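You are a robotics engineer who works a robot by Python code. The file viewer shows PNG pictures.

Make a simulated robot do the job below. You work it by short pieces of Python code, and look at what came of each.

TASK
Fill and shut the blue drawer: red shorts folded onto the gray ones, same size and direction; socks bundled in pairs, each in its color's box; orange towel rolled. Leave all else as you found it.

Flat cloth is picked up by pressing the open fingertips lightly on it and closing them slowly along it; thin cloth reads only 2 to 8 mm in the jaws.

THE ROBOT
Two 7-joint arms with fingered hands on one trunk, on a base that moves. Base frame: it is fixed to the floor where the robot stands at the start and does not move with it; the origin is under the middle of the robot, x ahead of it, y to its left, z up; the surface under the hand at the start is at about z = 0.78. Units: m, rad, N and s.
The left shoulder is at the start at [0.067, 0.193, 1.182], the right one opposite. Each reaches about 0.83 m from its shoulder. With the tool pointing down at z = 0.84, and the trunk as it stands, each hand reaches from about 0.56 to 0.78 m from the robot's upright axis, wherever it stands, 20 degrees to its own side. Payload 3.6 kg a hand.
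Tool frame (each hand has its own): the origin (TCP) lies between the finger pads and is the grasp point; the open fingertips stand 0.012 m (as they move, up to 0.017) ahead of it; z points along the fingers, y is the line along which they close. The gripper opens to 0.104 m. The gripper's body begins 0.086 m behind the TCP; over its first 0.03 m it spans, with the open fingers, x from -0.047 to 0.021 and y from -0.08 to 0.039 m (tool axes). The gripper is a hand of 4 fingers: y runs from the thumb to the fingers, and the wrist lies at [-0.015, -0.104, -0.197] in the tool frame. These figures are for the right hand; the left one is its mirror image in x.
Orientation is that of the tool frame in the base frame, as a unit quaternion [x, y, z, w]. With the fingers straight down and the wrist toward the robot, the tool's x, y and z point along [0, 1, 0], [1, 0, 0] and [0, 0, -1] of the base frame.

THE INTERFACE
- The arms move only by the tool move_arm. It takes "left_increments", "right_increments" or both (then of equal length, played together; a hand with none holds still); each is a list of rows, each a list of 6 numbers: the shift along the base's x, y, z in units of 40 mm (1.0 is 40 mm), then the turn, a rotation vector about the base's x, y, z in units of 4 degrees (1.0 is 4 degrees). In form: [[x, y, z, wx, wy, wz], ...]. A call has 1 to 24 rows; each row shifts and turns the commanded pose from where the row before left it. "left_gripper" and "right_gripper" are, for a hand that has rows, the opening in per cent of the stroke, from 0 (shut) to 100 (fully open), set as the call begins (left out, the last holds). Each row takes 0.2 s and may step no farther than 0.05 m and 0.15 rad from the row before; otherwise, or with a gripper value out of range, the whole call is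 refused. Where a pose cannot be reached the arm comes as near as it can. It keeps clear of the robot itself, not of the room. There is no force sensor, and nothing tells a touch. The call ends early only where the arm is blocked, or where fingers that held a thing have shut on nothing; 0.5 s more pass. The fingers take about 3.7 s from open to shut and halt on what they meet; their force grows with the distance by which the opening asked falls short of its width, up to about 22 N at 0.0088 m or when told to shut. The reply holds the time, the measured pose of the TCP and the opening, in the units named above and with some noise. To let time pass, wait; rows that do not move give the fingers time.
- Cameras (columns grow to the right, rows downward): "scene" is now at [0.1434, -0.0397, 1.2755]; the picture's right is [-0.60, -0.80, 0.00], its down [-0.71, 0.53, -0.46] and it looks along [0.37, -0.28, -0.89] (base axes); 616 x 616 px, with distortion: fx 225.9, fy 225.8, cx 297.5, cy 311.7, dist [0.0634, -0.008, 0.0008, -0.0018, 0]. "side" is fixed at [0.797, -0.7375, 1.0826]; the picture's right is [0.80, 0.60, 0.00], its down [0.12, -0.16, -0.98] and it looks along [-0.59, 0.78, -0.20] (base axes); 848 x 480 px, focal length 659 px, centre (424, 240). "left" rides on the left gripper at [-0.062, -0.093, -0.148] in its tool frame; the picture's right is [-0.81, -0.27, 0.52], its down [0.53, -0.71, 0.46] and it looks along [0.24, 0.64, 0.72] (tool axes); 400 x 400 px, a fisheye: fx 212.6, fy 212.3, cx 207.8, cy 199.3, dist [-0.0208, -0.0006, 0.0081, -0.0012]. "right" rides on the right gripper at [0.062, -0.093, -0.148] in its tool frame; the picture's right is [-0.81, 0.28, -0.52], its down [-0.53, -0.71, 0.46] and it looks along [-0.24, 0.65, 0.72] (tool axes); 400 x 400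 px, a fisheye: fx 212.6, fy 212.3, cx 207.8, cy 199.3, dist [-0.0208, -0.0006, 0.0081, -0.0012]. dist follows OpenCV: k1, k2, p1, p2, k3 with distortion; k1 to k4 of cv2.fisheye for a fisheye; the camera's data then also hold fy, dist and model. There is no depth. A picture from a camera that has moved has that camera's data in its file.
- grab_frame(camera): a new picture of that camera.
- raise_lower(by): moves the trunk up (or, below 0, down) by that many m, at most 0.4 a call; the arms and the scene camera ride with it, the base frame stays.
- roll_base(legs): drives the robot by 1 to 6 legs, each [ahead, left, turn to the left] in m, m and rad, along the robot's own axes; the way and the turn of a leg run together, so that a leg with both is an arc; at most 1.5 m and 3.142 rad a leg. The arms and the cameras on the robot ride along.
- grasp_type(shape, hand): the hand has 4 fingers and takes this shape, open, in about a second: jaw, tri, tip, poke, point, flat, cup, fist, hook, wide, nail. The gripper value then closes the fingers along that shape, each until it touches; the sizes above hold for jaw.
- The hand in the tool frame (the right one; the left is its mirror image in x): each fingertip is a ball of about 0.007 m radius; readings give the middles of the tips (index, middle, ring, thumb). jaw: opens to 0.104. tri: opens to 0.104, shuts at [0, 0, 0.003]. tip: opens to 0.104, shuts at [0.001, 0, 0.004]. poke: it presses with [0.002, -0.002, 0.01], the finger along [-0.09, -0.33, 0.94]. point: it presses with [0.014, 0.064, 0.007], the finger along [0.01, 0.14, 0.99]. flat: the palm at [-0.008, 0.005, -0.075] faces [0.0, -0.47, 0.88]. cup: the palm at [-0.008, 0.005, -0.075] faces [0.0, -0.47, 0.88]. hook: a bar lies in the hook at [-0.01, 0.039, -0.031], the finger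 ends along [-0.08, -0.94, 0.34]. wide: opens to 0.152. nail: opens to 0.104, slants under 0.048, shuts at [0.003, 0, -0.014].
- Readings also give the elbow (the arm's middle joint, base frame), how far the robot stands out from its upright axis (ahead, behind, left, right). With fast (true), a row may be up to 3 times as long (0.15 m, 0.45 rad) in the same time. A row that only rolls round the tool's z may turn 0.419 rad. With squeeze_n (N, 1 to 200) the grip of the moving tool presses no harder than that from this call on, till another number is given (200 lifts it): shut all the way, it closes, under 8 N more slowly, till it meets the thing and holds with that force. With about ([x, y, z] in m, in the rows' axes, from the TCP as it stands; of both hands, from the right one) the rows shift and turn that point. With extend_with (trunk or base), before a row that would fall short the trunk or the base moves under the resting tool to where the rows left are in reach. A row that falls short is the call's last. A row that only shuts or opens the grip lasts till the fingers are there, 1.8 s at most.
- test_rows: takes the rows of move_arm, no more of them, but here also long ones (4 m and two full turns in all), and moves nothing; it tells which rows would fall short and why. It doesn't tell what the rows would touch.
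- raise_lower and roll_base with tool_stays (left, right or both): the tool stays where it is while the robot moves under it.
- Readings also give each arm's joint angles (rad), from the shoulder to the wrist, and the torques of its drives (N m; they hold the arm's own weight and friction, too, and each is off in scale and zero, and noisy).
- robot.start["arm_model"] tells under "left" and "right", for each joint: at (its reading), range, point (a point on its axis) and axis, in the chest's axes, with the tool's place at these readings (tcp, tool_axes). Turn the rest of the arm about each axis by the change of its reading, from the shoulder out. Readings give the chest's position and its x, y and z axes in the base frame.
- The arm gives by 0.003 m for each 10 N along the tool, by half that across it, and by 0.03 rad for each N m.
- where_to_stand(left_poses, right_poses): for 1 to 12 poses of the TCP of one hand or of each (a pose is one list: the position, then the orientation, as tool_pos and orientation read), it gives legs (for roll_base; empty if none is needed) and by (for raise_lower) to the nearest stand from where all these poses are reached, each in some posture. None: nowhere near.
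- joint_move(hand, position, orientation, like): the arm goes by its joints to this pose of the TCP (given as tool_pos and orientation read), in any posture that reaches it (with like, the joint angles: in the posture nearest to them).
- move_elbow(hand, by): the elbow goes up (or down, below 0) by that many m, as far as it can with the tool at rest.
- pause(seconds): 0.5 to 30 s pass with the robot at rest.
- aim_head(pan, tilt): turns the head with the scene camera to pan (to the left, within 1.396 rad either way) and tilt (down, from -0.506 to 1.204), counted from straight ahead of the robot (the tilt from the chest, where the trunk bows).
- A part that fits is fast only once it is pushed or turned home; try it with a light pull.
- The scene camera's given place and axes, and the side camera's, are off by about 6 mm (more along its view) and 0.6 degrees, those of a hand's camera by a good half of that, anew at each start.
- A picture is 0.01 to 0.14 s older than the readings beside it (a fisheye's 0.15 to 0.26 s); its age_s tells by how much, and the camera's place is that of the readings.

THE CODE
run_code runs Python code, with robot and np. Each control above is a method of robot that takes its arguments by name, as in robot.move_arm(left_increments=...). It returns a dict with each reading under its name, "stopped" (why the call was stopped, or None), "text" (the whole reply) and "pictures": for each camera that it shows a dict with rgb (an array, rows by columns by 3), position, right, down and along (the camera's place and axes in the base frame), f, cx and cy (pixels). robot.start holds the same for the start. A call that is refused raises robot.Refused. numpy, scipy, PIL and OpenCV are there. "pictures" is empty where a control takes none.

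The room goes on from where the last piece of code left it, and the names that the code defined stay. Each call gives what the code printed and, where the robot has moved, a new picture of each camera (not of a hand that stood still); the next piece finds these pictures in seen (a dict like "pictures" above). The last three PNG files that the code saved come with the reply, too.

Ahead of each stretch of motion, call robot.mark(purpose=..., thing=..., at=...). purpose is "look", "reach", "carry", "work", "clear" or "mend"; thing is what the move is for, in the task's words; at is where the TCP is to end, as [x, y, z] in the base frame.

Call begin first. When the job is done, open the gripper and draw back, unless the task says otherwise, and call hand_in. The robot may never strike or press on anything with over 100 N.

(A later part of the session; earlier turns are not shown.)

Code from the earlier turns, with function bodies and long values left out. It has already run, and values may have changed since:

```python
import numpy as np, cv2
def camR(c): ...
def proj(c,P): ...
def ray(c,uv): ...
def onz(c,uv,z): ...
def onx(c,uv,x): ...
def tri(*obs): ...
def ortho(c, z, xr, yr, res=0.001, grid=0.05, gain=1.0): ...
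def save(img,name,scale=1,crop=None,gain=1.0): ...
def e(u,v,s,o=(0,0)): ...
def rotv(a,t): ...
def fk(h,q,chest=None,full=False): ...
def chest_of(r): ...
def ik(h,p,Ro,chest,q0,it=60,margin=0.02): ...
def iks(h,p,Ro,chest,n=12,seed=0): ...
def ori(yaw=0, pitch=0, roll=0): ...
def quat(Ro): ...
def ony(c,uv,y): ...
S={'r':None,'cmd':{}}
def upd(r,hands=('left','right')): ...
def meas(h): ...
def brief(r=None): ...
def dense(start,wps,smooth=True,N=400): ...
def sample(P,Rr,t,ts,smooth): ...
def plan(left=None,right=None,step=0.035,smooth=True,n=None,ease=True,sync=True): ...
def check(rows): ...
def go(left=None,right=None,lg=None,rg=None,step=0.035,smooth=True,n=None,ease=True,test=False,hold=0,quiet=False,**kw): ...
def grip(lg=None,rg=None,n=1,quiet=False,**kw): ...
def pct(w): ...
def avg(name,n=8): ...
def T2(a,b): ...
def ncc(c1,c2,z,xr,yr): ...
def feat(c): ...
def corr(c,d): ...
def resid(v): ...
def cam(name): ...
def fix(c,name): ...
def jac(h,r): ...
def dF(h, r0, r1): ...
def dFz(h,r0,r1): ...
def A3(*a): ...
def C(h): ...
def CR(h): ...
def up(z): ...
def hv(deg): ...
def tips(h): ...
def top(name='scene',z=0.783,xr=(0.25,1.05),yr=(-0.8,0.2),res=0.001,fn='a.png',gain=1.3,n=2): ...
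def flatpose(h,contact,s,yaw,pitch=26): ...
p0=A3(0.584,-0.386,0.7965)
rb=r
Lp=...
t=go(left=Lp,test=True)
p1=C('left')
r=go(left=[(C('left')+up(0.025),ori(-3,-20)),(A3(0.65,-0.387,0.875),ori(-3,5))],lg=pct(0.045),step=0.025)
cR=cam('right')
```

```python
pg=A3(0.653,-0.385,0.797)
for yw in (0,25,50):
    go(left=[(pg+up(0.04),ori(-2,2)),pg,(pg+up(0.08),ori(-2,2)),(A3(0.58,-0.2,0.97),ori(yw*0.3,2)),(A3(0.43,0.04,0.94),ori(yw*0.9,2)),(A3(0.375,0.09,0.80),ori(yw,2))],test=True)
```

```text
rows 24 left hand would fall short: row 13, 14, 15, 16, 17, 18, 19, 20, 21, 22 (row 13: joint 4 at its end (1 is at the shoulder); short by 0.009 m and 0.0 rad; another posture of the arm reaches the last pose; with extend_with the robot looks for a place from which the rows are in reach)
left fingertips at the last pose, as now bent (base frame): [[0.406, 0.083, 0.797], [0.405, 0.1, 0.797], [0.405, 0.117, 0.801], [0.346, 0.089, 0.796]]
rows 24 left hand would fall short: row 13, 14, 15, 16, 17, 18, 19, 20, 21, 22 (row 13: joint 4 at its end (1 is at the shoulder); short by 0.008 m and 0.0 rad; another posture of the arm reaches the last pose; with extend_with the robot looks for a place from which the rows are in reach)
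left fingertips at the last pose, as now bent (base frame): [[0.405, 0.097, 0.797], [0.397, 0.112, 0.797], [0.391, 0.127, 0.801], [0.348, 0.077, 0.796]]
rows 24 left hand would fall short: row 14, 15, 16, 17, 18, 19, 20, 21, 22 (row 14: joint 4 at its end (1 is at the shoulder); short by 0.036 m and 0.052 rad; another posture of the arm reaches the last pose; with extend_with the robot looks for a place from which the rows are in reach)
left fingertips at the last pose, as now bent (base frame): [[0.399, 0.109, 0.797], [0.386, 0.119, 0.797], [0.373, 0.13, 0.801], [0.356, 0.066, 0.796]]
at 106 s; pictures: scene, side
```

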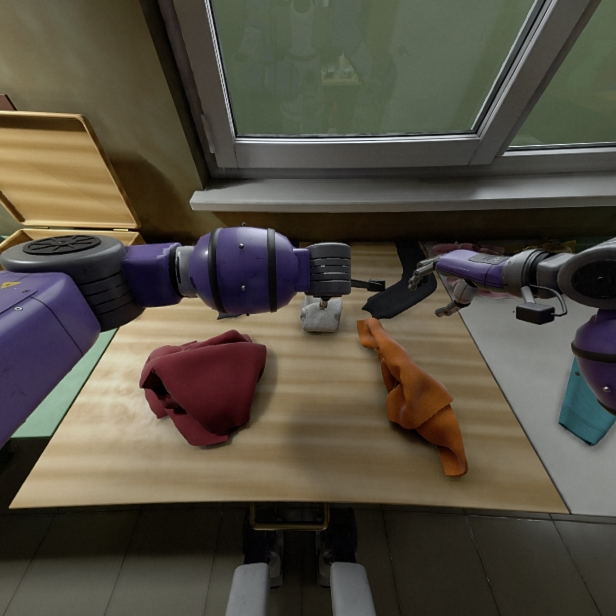

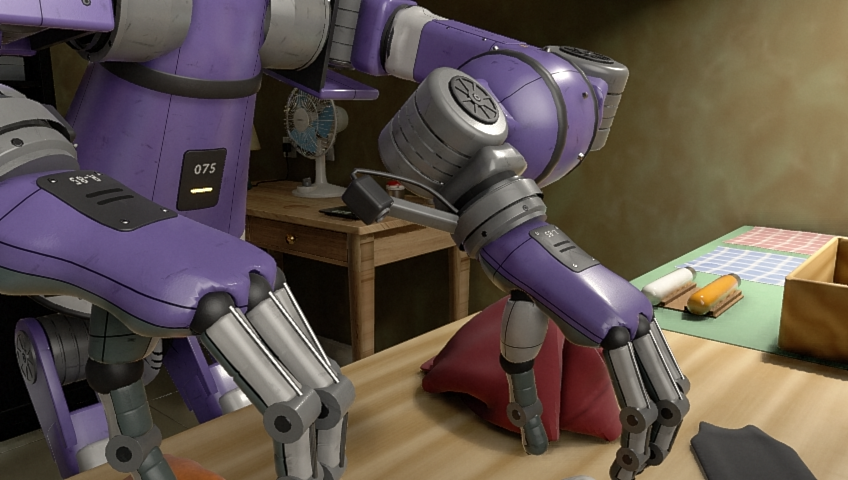

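```python
for yw in (-3,-20,-40):
    go(left=[(pg+up(0.04),ori(-2,2)),pg,(pg+up(0.07),ori(-2,2)),(A3(0.65,-0.17,0.94),ori(-8,2)),(A3(0.58,0.05,0.91),ori(min(-15,yw),2)),(A3(0.45,0.095,0.84),ori(min(-15,yw),0)),(A3(0.375,0.095,0.80),ori(yw,0))],test=True)
```

```text
rows 25 every row is in reach
left fingertips at the last pose, as now bent (base frame): [[0.405, 0.087, 0.796], [0.405, 0.104, 0.796], [0.407, 0.121, 0.8], [0.345, 0.096, 0.797]]
rows 25 every row is in reach
left fingertips at the last pose, as now bent (base frame): [[0.401, 0.078, 0.796], [0.406, 0.095, 0.796], [0.413, 0.11, 0.8], [0.347, 0.104, 0.797]]
rows 25 every row is in reach
left fingertips at the last pose, as now bent (base frame): [[0.394, 0.07, 0.796], [0.405, 0.084, 0.796], [0.416, 0.096, 0.8], [0.352, 0.113, 0.797]]
at 106 s; pictures: scene, side
```

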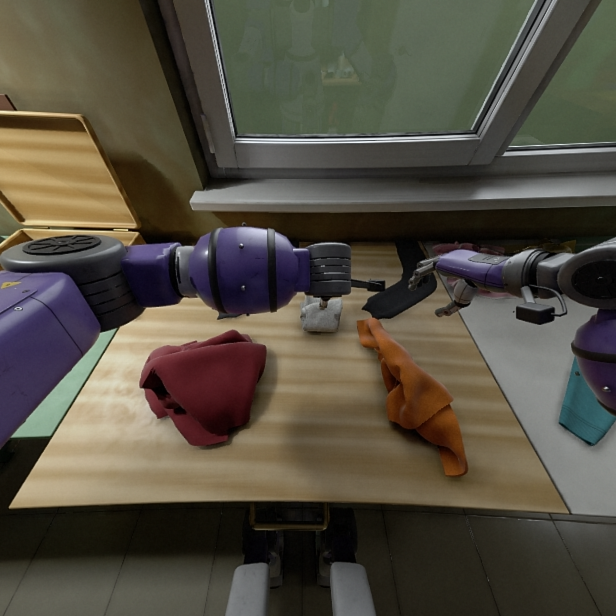

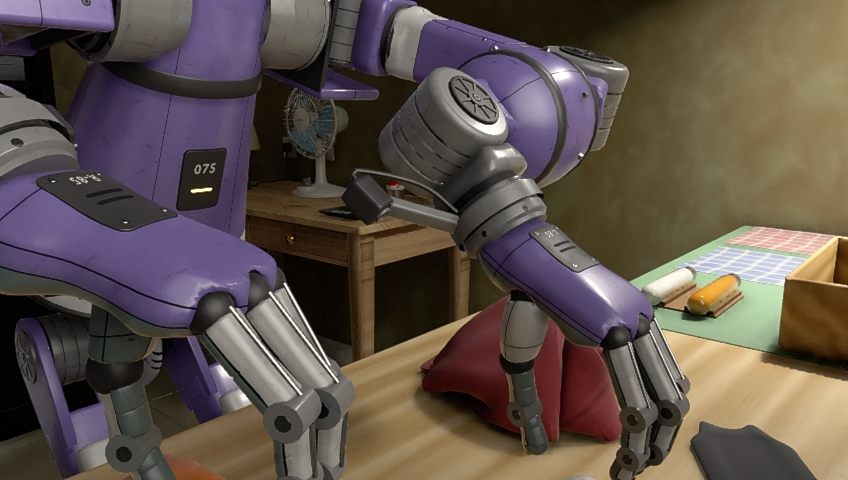

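```python
robot.mark(purpose="reach",thing="white sock bundle",at=pg.tolist())
pg=A3(0.653,-0.386,0.7935)
r=go(left=[(pg+up(0.05),ori(-2,2))],lg=100,n=4,hold=6,quiet=True); rb=r; print(r['left_width'])
r=go(left=[pg],step=0.02,quiet=True); print(dFz('left',rb,r),tips('left'))
save(cam('right'),'a.png',6,(0,100,180,240),gain=1.2)
r=grip(lg=pct(0.03),squeeze_n=5,quiet=True); print(r['left_width'],dFz('left',rb,r))
if r['left_width']>0.04: r=grip(lg=pct(0.03),quiet=True); print(r['left_width'])
save(cam('right'),'b.png',6,(0,100,180,240),gain=1.2)
robot.mark(purpose="carry",thing="white sock bundle",at=[0.375,0.095,0.80])
r=go(left=[pg+up(0.07)],step=0.025)
save(cam('right'),'c.png',6,(0,80,180,220),gain=1.2)
```

```text
0.0966
1.4 [[ 0.7096 -0.3943  0.7932]
 [ 0.7122 -0.3774  0.7916]
 [ 0.7134 -0.3606  0.7959]
 [ 0.5922 -0.3847  0.7906]]
0.0294 1.4
t=112.4 stopped=None base=[0.1239, -0.3026, -0.046] chest=[0.1727, -0.3071, 1.1915]
   left [0.6531, -0.3863, 0.8631] [0.719, 0.695, 0.012, 0.014] w 0.024 q [1.731, 0.244, -1.609, 1.686, 0.572, -1.45, 1.546] tq [15.52, -1.74, 7.3, 2.05, -0.7, 0.09, 0.14]
   right [0.5804, -0.5895, 0.9292] [0.535, 0.84, 0.075, 0.047] w 0.0547 q [0.545, 0.806, 0.108, 2.166, 1.026, -1.29, -0.065] tq [9.28, 5.78, 5.37, 3.66, 0.09, 0.76, 0.03]
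at 112 s; pictures: scene, left, side, a.png, b.png, c.png
```

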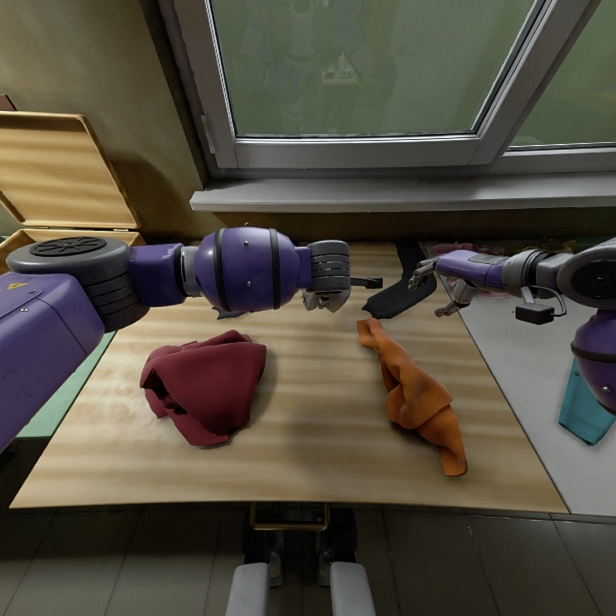

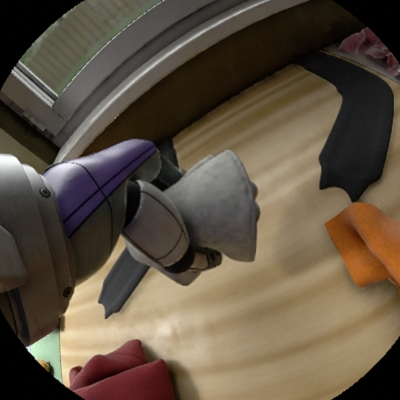

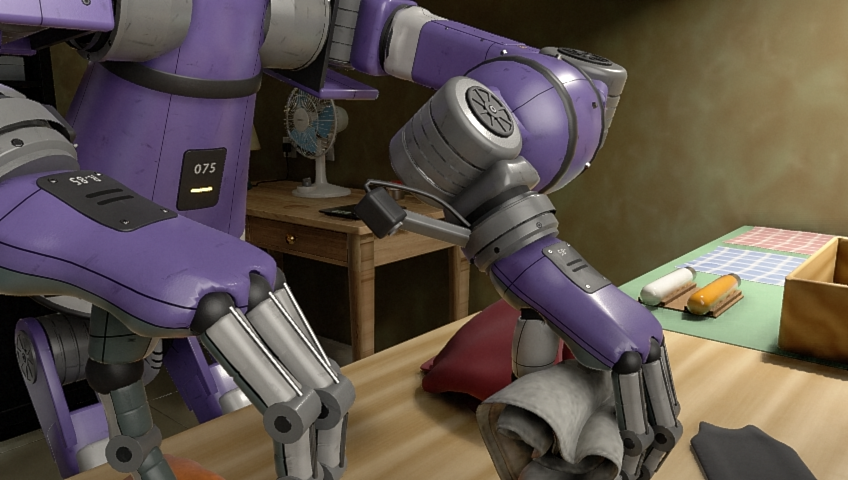

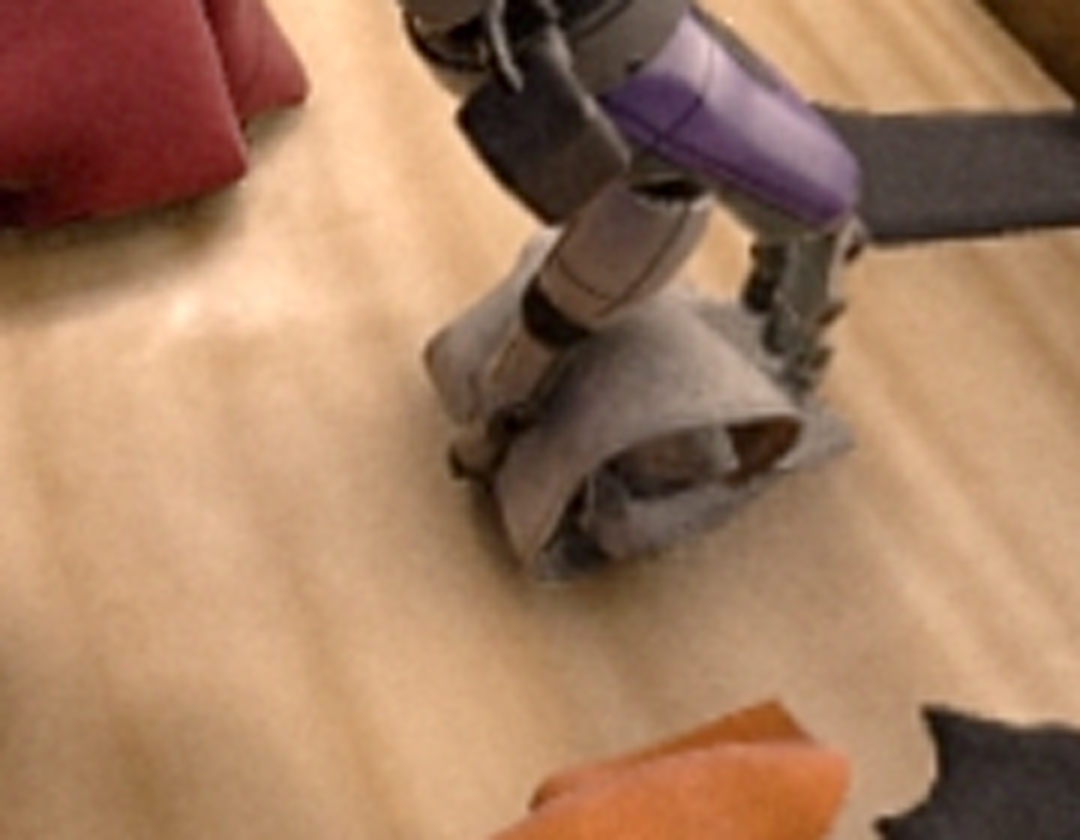

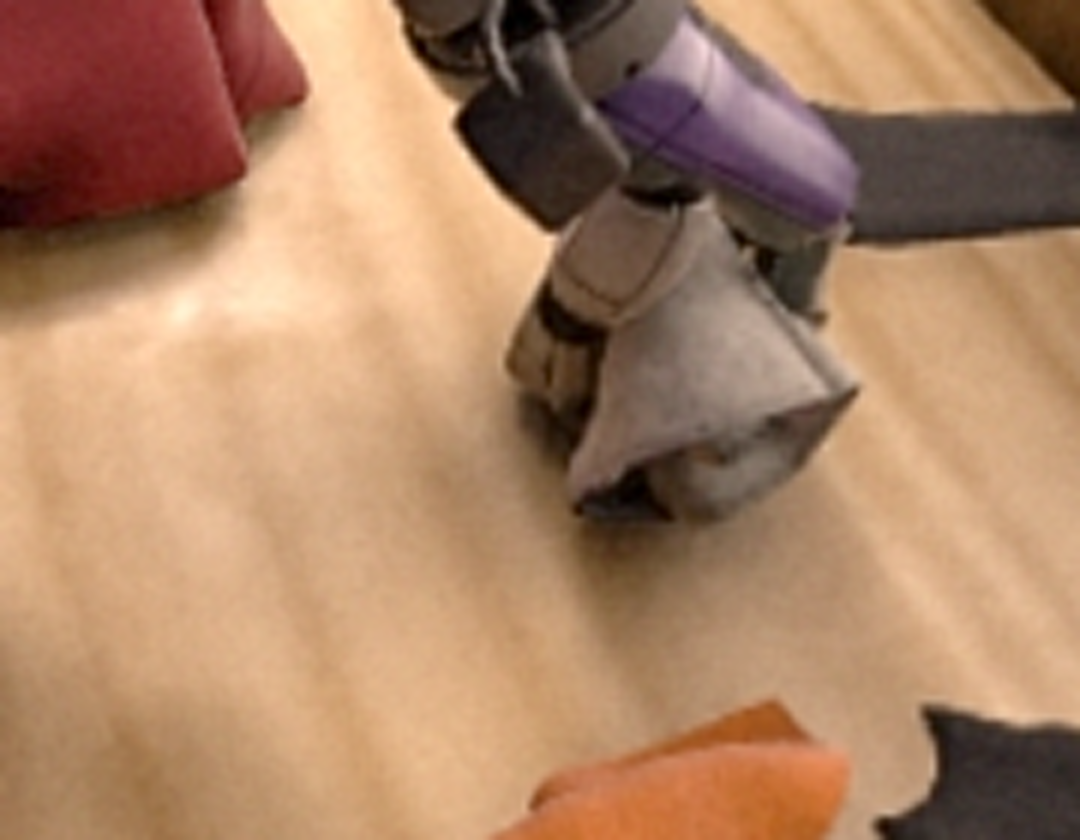

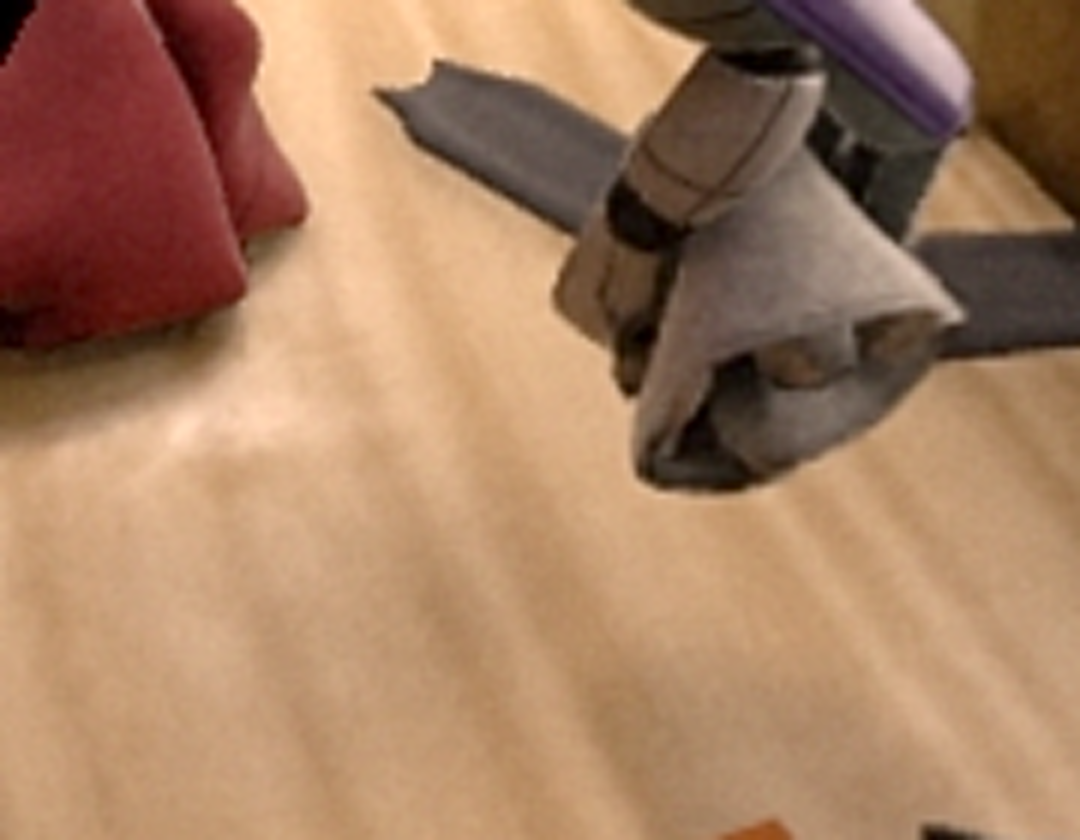

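```python
pR=A3(0.689,-0.584,0.792)
Lp=[(A3(0.65,-0.17,0.94),ori(-8,2)),(A3(0.58,0.05,0.91),ori(-15,2)),(A3(0.45,0.092,0.85),ori(-12,2)),(A3(0.378,0.09,0.825),ori(-4,2)),(A3(0.372,0.09,0.799),ori(-3,2))]
Rp=[(A3(0.61,-0.59,0.925),ori(5,8)),(A3(0.65,-0.588,0.90),ori(-25,4)),(A3(0.68,-0.585,0.86),ori(-50,1.4)),(pR+up(0.03),ori(-56,1.4)),(pR+up(0.012),ori(-56,1.4))]
t=go(left=Lp,right=Rp,test=True)
if 'every row' in t['text']:
    r=go(left=Lp,right=Rp,rg=pct(0.06),step=0.033)
    robot.mark(purpose="clear",thing="white sock bundle",at=[0.47,0.09,0.88])
    r=grip(lg=pct(0.085),quiet=True); print(r['left_width'])
    save(cam('left'),'a.png',2,gain=1.2); save(cam('right'),'b.png',2,gain=1.5)
```

```text
rows 21 every row is in reach
left fingertips at the last pose, as now bent (base frame): [[0.391, 0.082, 0.795], [0.39, 0.099, 0.795], [0.387, 0.117, 0.799], [0.35, 0.09, 0.795]]
right fingertips at the last pose, as now bent (base frame): [[0.714, -0.61, 0.8], [0.7, -0.619, 0.8], [0.687, -0.628, 0.804], [0.67, -0.555, 0.8]]
t=117.6 stopped=None base=[0.1239, -0.3026, -0.046] chest=[0.1731, -0.3072, 1.1899]
   left [0.372, 0.089, 0.7981] [0.726, 0.688, 0.01, 0.012] w 0.0195 q [2.004, 2.238, -2.354, 2.293, 0.545, -0.339, 0.59] tq [-2.73, -0.16, 5.1, 3.56, -0.07, 0.4, 0.16]
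   right [0.6897, -0.5837, 0.8031] [0.956, 0.292, 0.002, 0.012] w 0.0592 q [0.963, 0.244, -0.351, 1.538, -0.248, -1.674, 1.129] tq [14.53, 1.57, 2.61, 5.77, -0.43, 0.41, -0.02]
0.0858
at 119 s; pictures: scene, right, left, side, a.png, b.png
```

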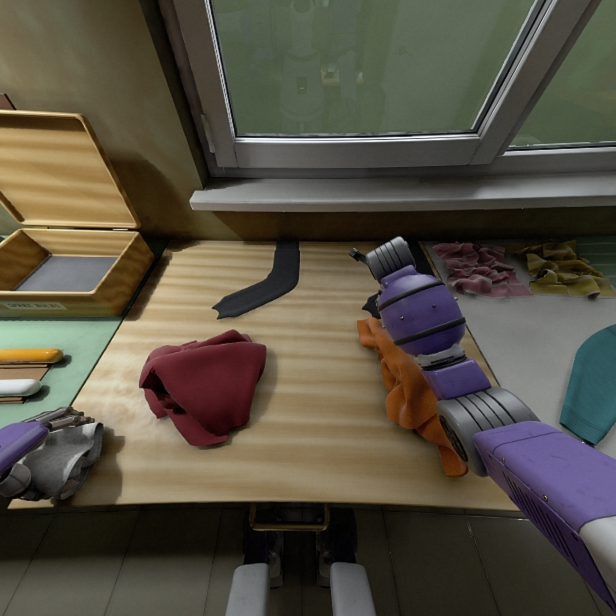

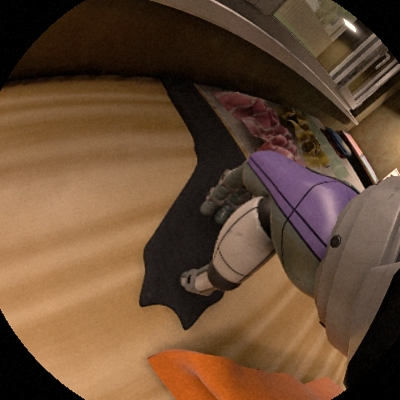

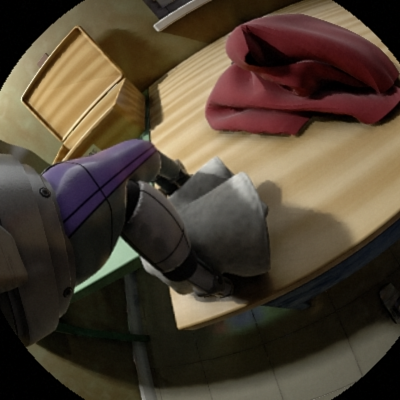

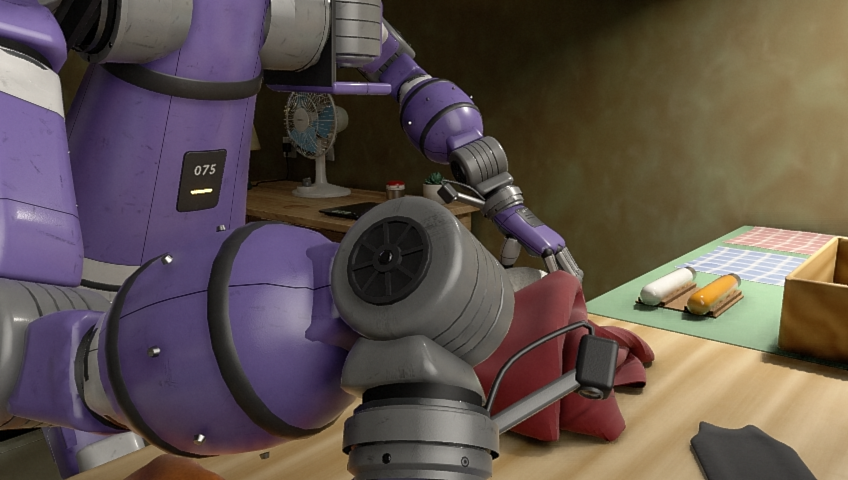

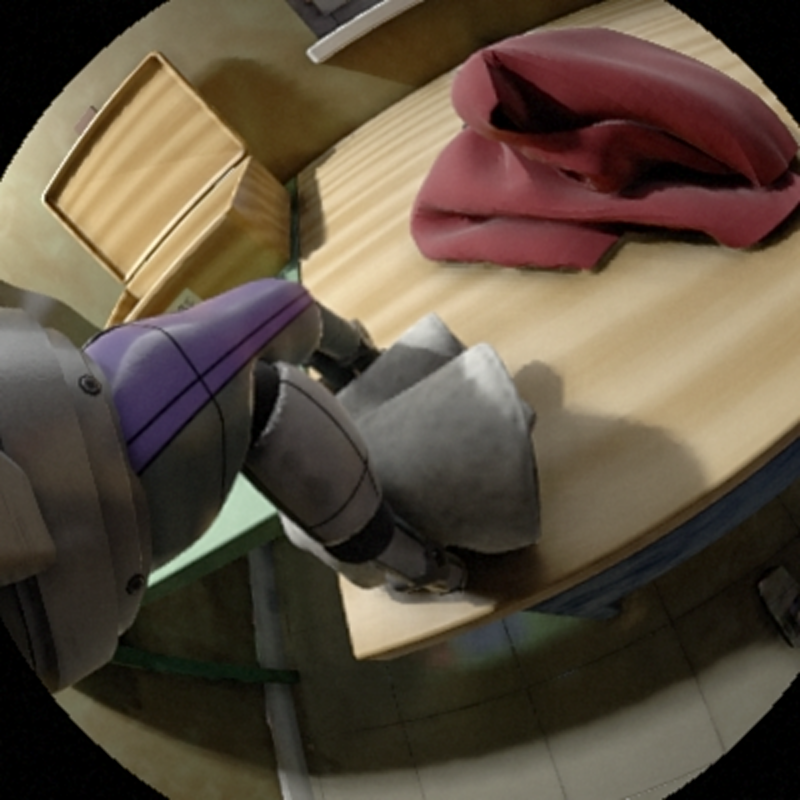

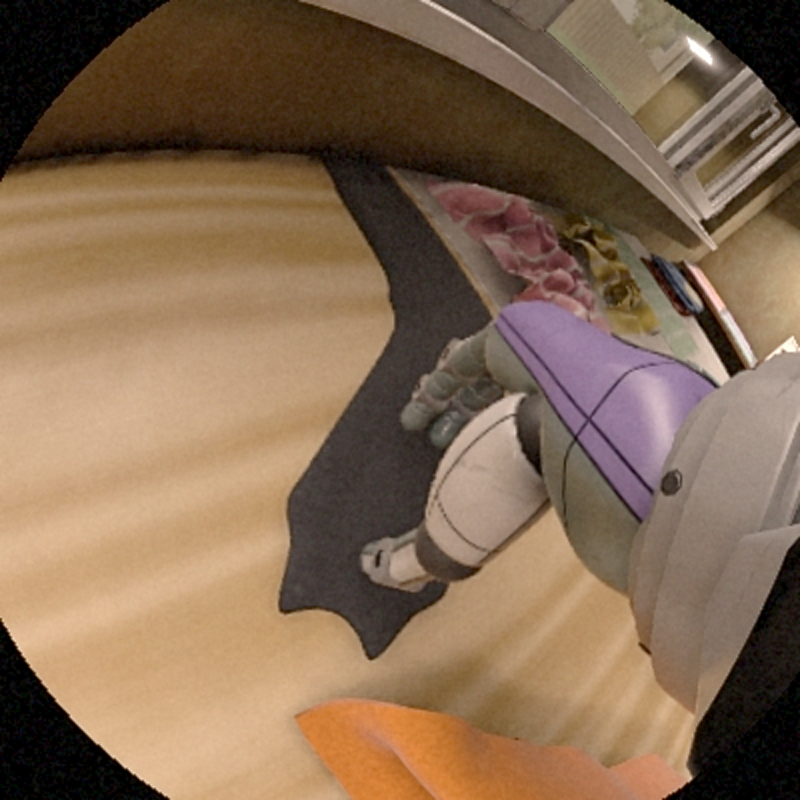

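```python
pL=A3(0.710,-0.162,0.792)
Lp=[(A3(0.374,0.098,0.83),ori(-4,-2)),(A3(0.385,0.12,0.868),ori(-8,-10)),(A3(0.50,0.09,0.92),ori(-25,-5)),(A3(0.66,-0.08,0.92),ori(-45,1.4)),(pL+up(0.055),ori(-52,1.4)),(pL+up(0.012),ori(-52,1.4))]
t=go(left=Lp,test=True)
if 'every row' in t['text']:
    r=go(left=Lp[:2],step=0.025,quiet=True)
    robot.mark(purpose="reach",thing="black socks",at=pL.tolist())
    r=go(left=Lp[2:],lg=pct(0.06),step=0.035); rb=r
    save(cam('left'),'a.png',2,gain=1.5); save(cam('scene'),'b.png',5,(0,380,180,530),gain=1.3)
```

```text
rows 18 every row is in reach
left fingertips at the last pose, as now bent (base frame): [[0.736, -0.206, 0.801], [0.75, -0.195, 0.801], [0.763, -0.185, 0.805], [0.679, -0.123, 0.799]]
t=123.8 stopped=None base=[0.1239, -0.3026, -0.046] chest=[0.1726, -0.3071, 1.1918]
   left [0.7101, -0.1623, 0.8027] [0.945, 0.326, 0.005, 0.011] w 0.0595 q [1.442, 0.798, -1.236, 1.421, 1.422, -0.764, -0.389] tq [14.87, 3.71, 7.17, 3.36, 0.08, 0.59, 0.23]
   right [0.6897, -0.5838, 0.8035] [0.956, 0.293, 0.002, 0.012] w 0.0592 q [0.96, 0.244, -0.351, 1.532, -0.248, -1.669, 1.133] tq [14.85, 1.25, 2.67, 5.52, -0.49, 0.36, 0.02]
at 124 s; pictures: scene, left, side, a.png, b.png
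```

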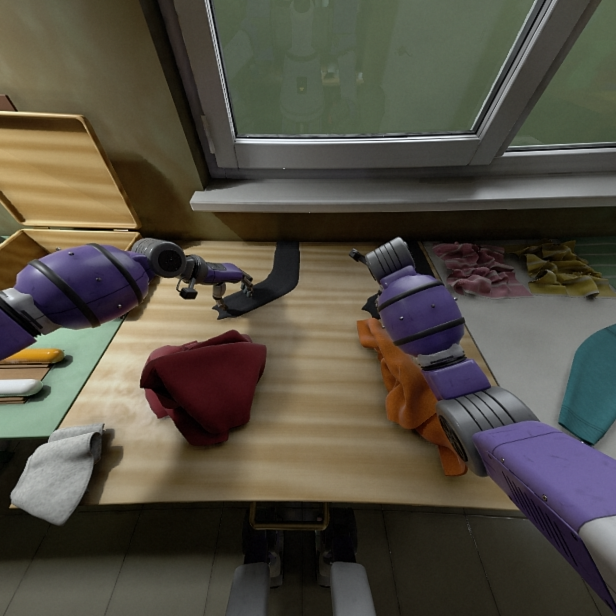

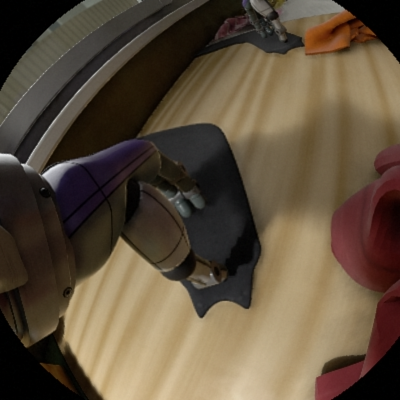

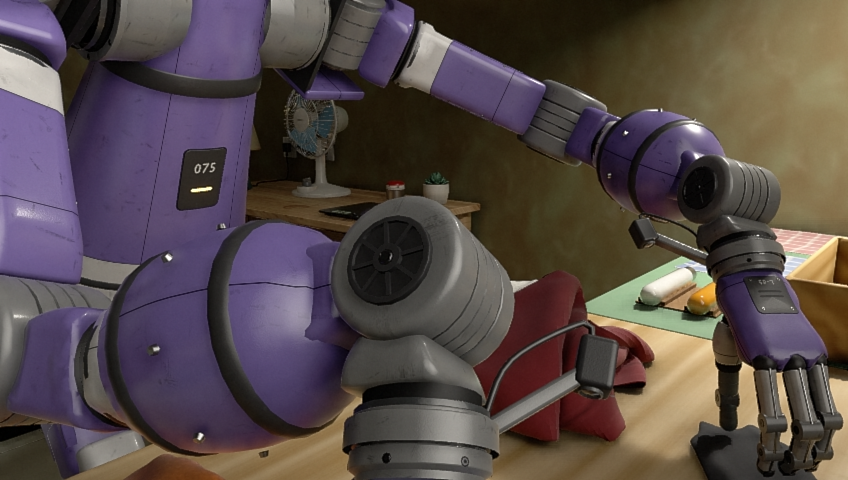

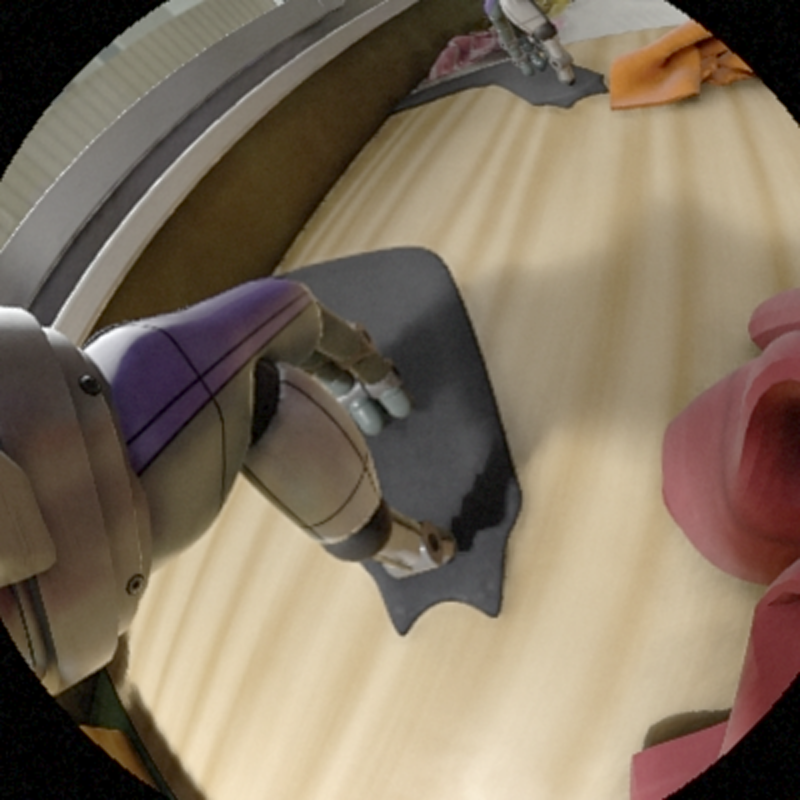

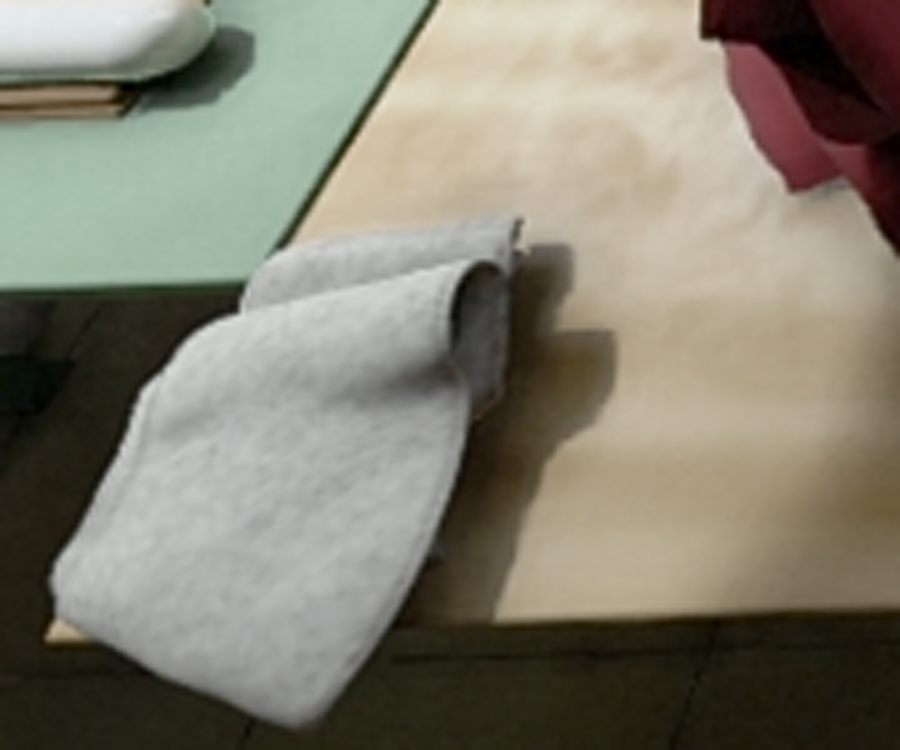

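```python
c=avg('scene',3)
save(np.hstack([ortho(c,z,(0.24,0.5),(-0.05,0.22),0.0005,gain=1.2) for z in (0.785,0.82)]),'a.png')
save(cam('side'),'b.png',5,(470,250,600,330))
```

```text
at 124 s; pictures: a.png, b.png
```

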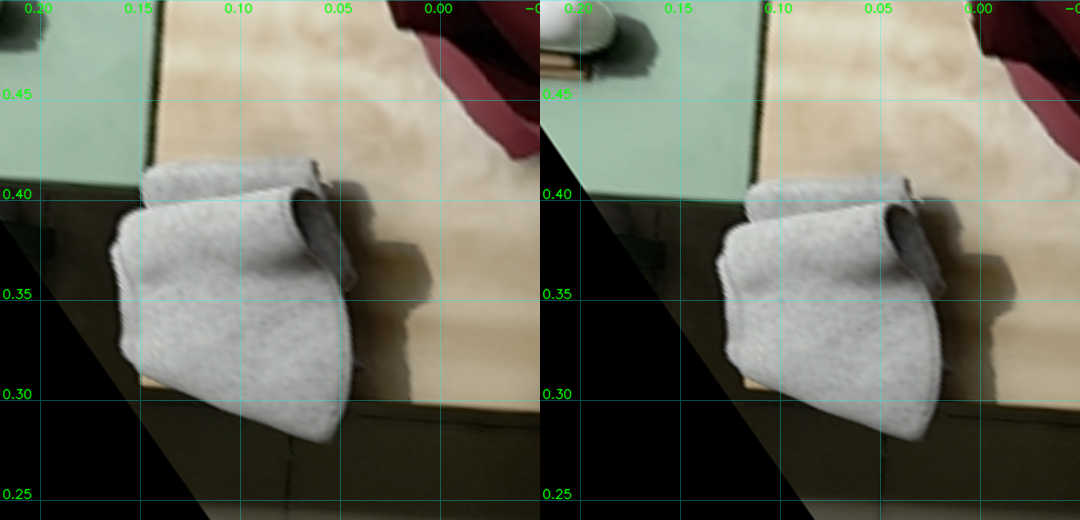

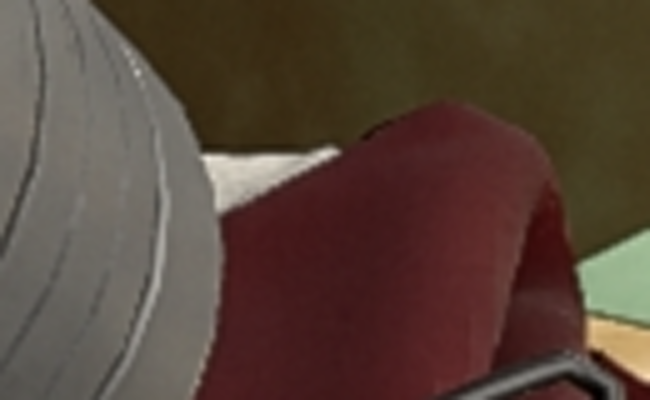

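```python
r=go(left=[pL],right=[pR],n=2,quiet=True)
for h in ('left','right'): print(h,dFz(h,rb,r),(meas(h)[0]-C(h)).round(4))
r=grip(lg=0,rg=0,squeeze_n=10,quiet=True); print(r['left_width'],r['right_width'])
if max(r['left_width'],r['right_width'])>0.009: r=grip(lg=0,rg=0,quiet=True); print(r['left_width'],r['right_width'])
robot.mark(purpose="carry",thing="black socks",at=[0.56,-0.31,0.80])
Lp=[(A3(0.715,-0.155,0.88),ori(-52,5)),(A3(0.74,-0.14,1.0),ori(-50,18)),(A3(0.77,-0.13,1.10),ori(-48,28)),(A3(0.785,-0.13,1.14),ori(-48,32))]
Rp=[(A3(0.70,-0.53,0.806),ori(-56,1.4)),(A3(0.70,-0.41,0.806),ori(-58,1.4)),(A3(0.64,-0.34,0.806),ori(-50,1.4)),(A3(0.555,-0.318,0.802),ori(-42,1.4))]
t=go(left=Lp,right=Rp,test=True)
if 'every row' in t['text']:
    r=go(left=Lp,right=Rp,step=0.028)
    save(cam('left'),'a.png',2,gain=1.5); save(cam('right'),'b.png',2,gain=1.5)
```

```text
left 4.8 [ 0.0005 -0.0004  0.0021]
right 3.4 [0.0009 0.     0.0017]
0.0 0.0
rows 12 every row is in reach
left fingertips at the last pose, as now bent (base frame): [[0.782, -0.138, 1.136], [0.797, -0.127, 1.137], [0.806, -0.112, 1.139], [0.778, -0.123, 1.128]]
right fingertips at the last pose, as now bent (base frame): [[0.562, -0.315, 0.798], [0.552, -0.329, 0.797], [0.538, -0.338, 0.801], [0.547, -0.31, 0.797]]
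t=130.9 stopped=None base=[0.1239, -0.3026, -0.046] chest=[0.1729, -0.3073, 1.1911]
   left [0.7858, -0.1302, 1.1392] [0.898, 0.344, 0.099, 0.257] w 0.0 q [1.742, 0.918, -0.86, 1.422, 1.799, -0.885, -0.487] tq [14.65, 3.06, 7.83, 2.68, 0.4, 0.89, 0.15]
   right [0.5555, -0.3181, 0.8017] [0.914, 0.405, 0.004, 0.01] w 0.0 q [0.831, -0.016, -0.93, 1.806, -0.435, -2.012, 1.395] tq [10.56, -3.83, 1.49, 5.28, -0.55, 0.11, -0.01]
at 131 s; pictures: scene, right, left, side, a.png, b.png
```

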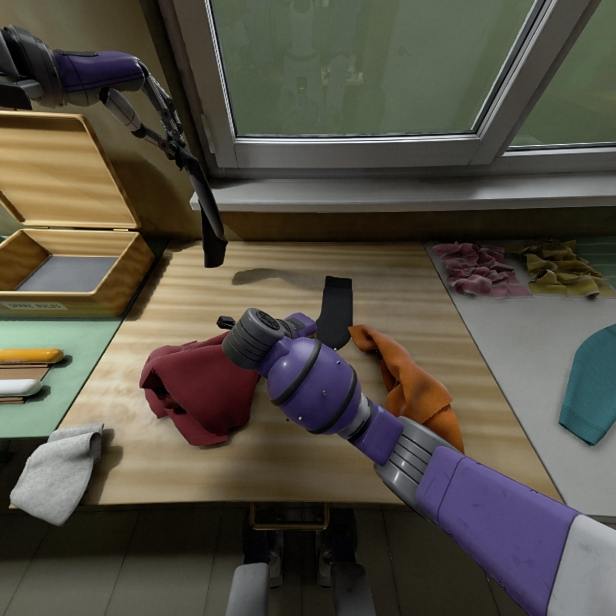

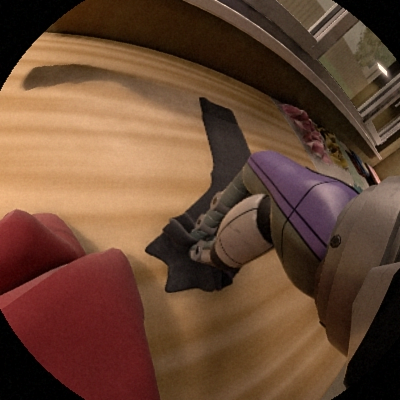

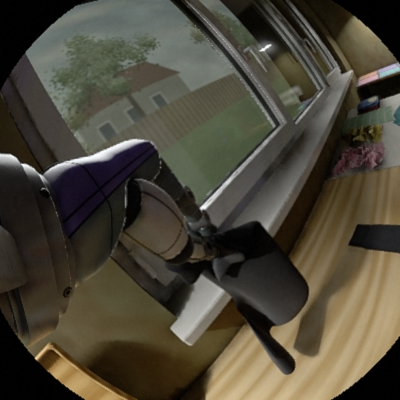

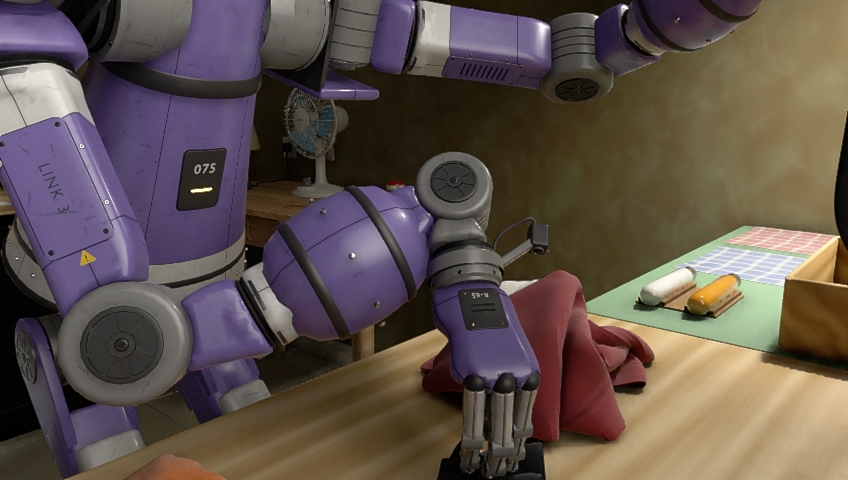

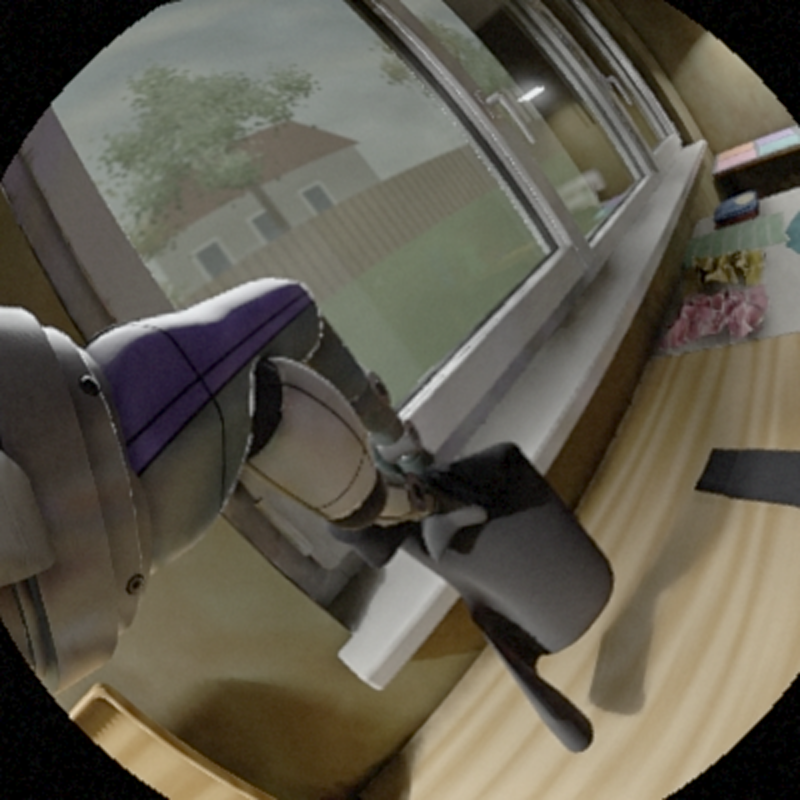

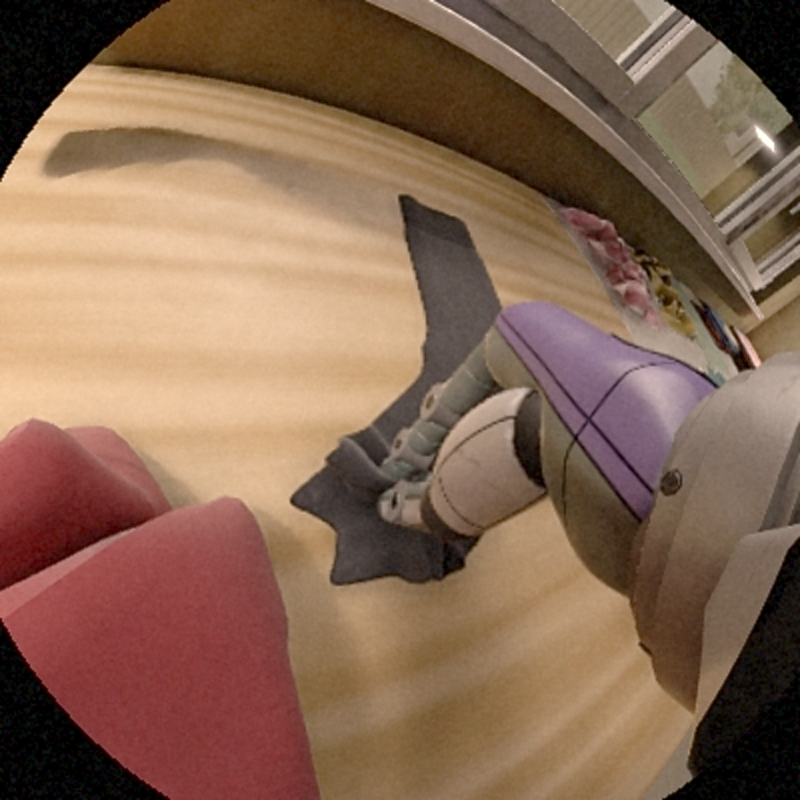

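```python
robot.mark(purpose="clear",thing="black sock",at=[0.58,-0.59,0.93])
p=C('right')
r=go(right=[p+up(0.002)],rg=pct(0.04),n=1,hold=3,quiet=True); print(r['right_width'])
r=go(right=[(p+A3(0.003,-0.01,0.05),ori(-40,3)),(A3(0.56,-0.47,0.91),ori(-5,8)),(A3(0.58,-0.59,0.93),ori(25,10))],step=0.04)
cS=top('scene',xr=(0.4,1.0),yr=(-0.7,0.05),res=0.0008); cR=avg('right',2)
save(cR,'c.png',3,gain=1.5)
```

```text
0.0387
t=134.9 stopped=None base=[0.1239, -0.3026, -0.046] chest=[0.1728, -0.3071, 1.1909]
   left [0.7854, -0.1302, 1.139] [0.897, 0.344, 0.1, 0.258] w 0.0 q [1.761, 0.929, -0.895, 1.426, 1.82, -0.867, -0.49] tq [15.25, 2.52, 7.47, 2.41, 0.28, 0.79, 0.23]
   right [0.5812, -0.5904, 0.9297] [0.535, 0.84, 0.076, 0.048] w 0.0387 q [0.555, 0.754, 0.138, 2.166, 1.011, -1.337, -0.099] tq [9.13, 5.32, 4.55, 3.75, 0.07, 0.75, 0.07]
at 135 s; pictures: scene, right, side, a.png, c.png
```

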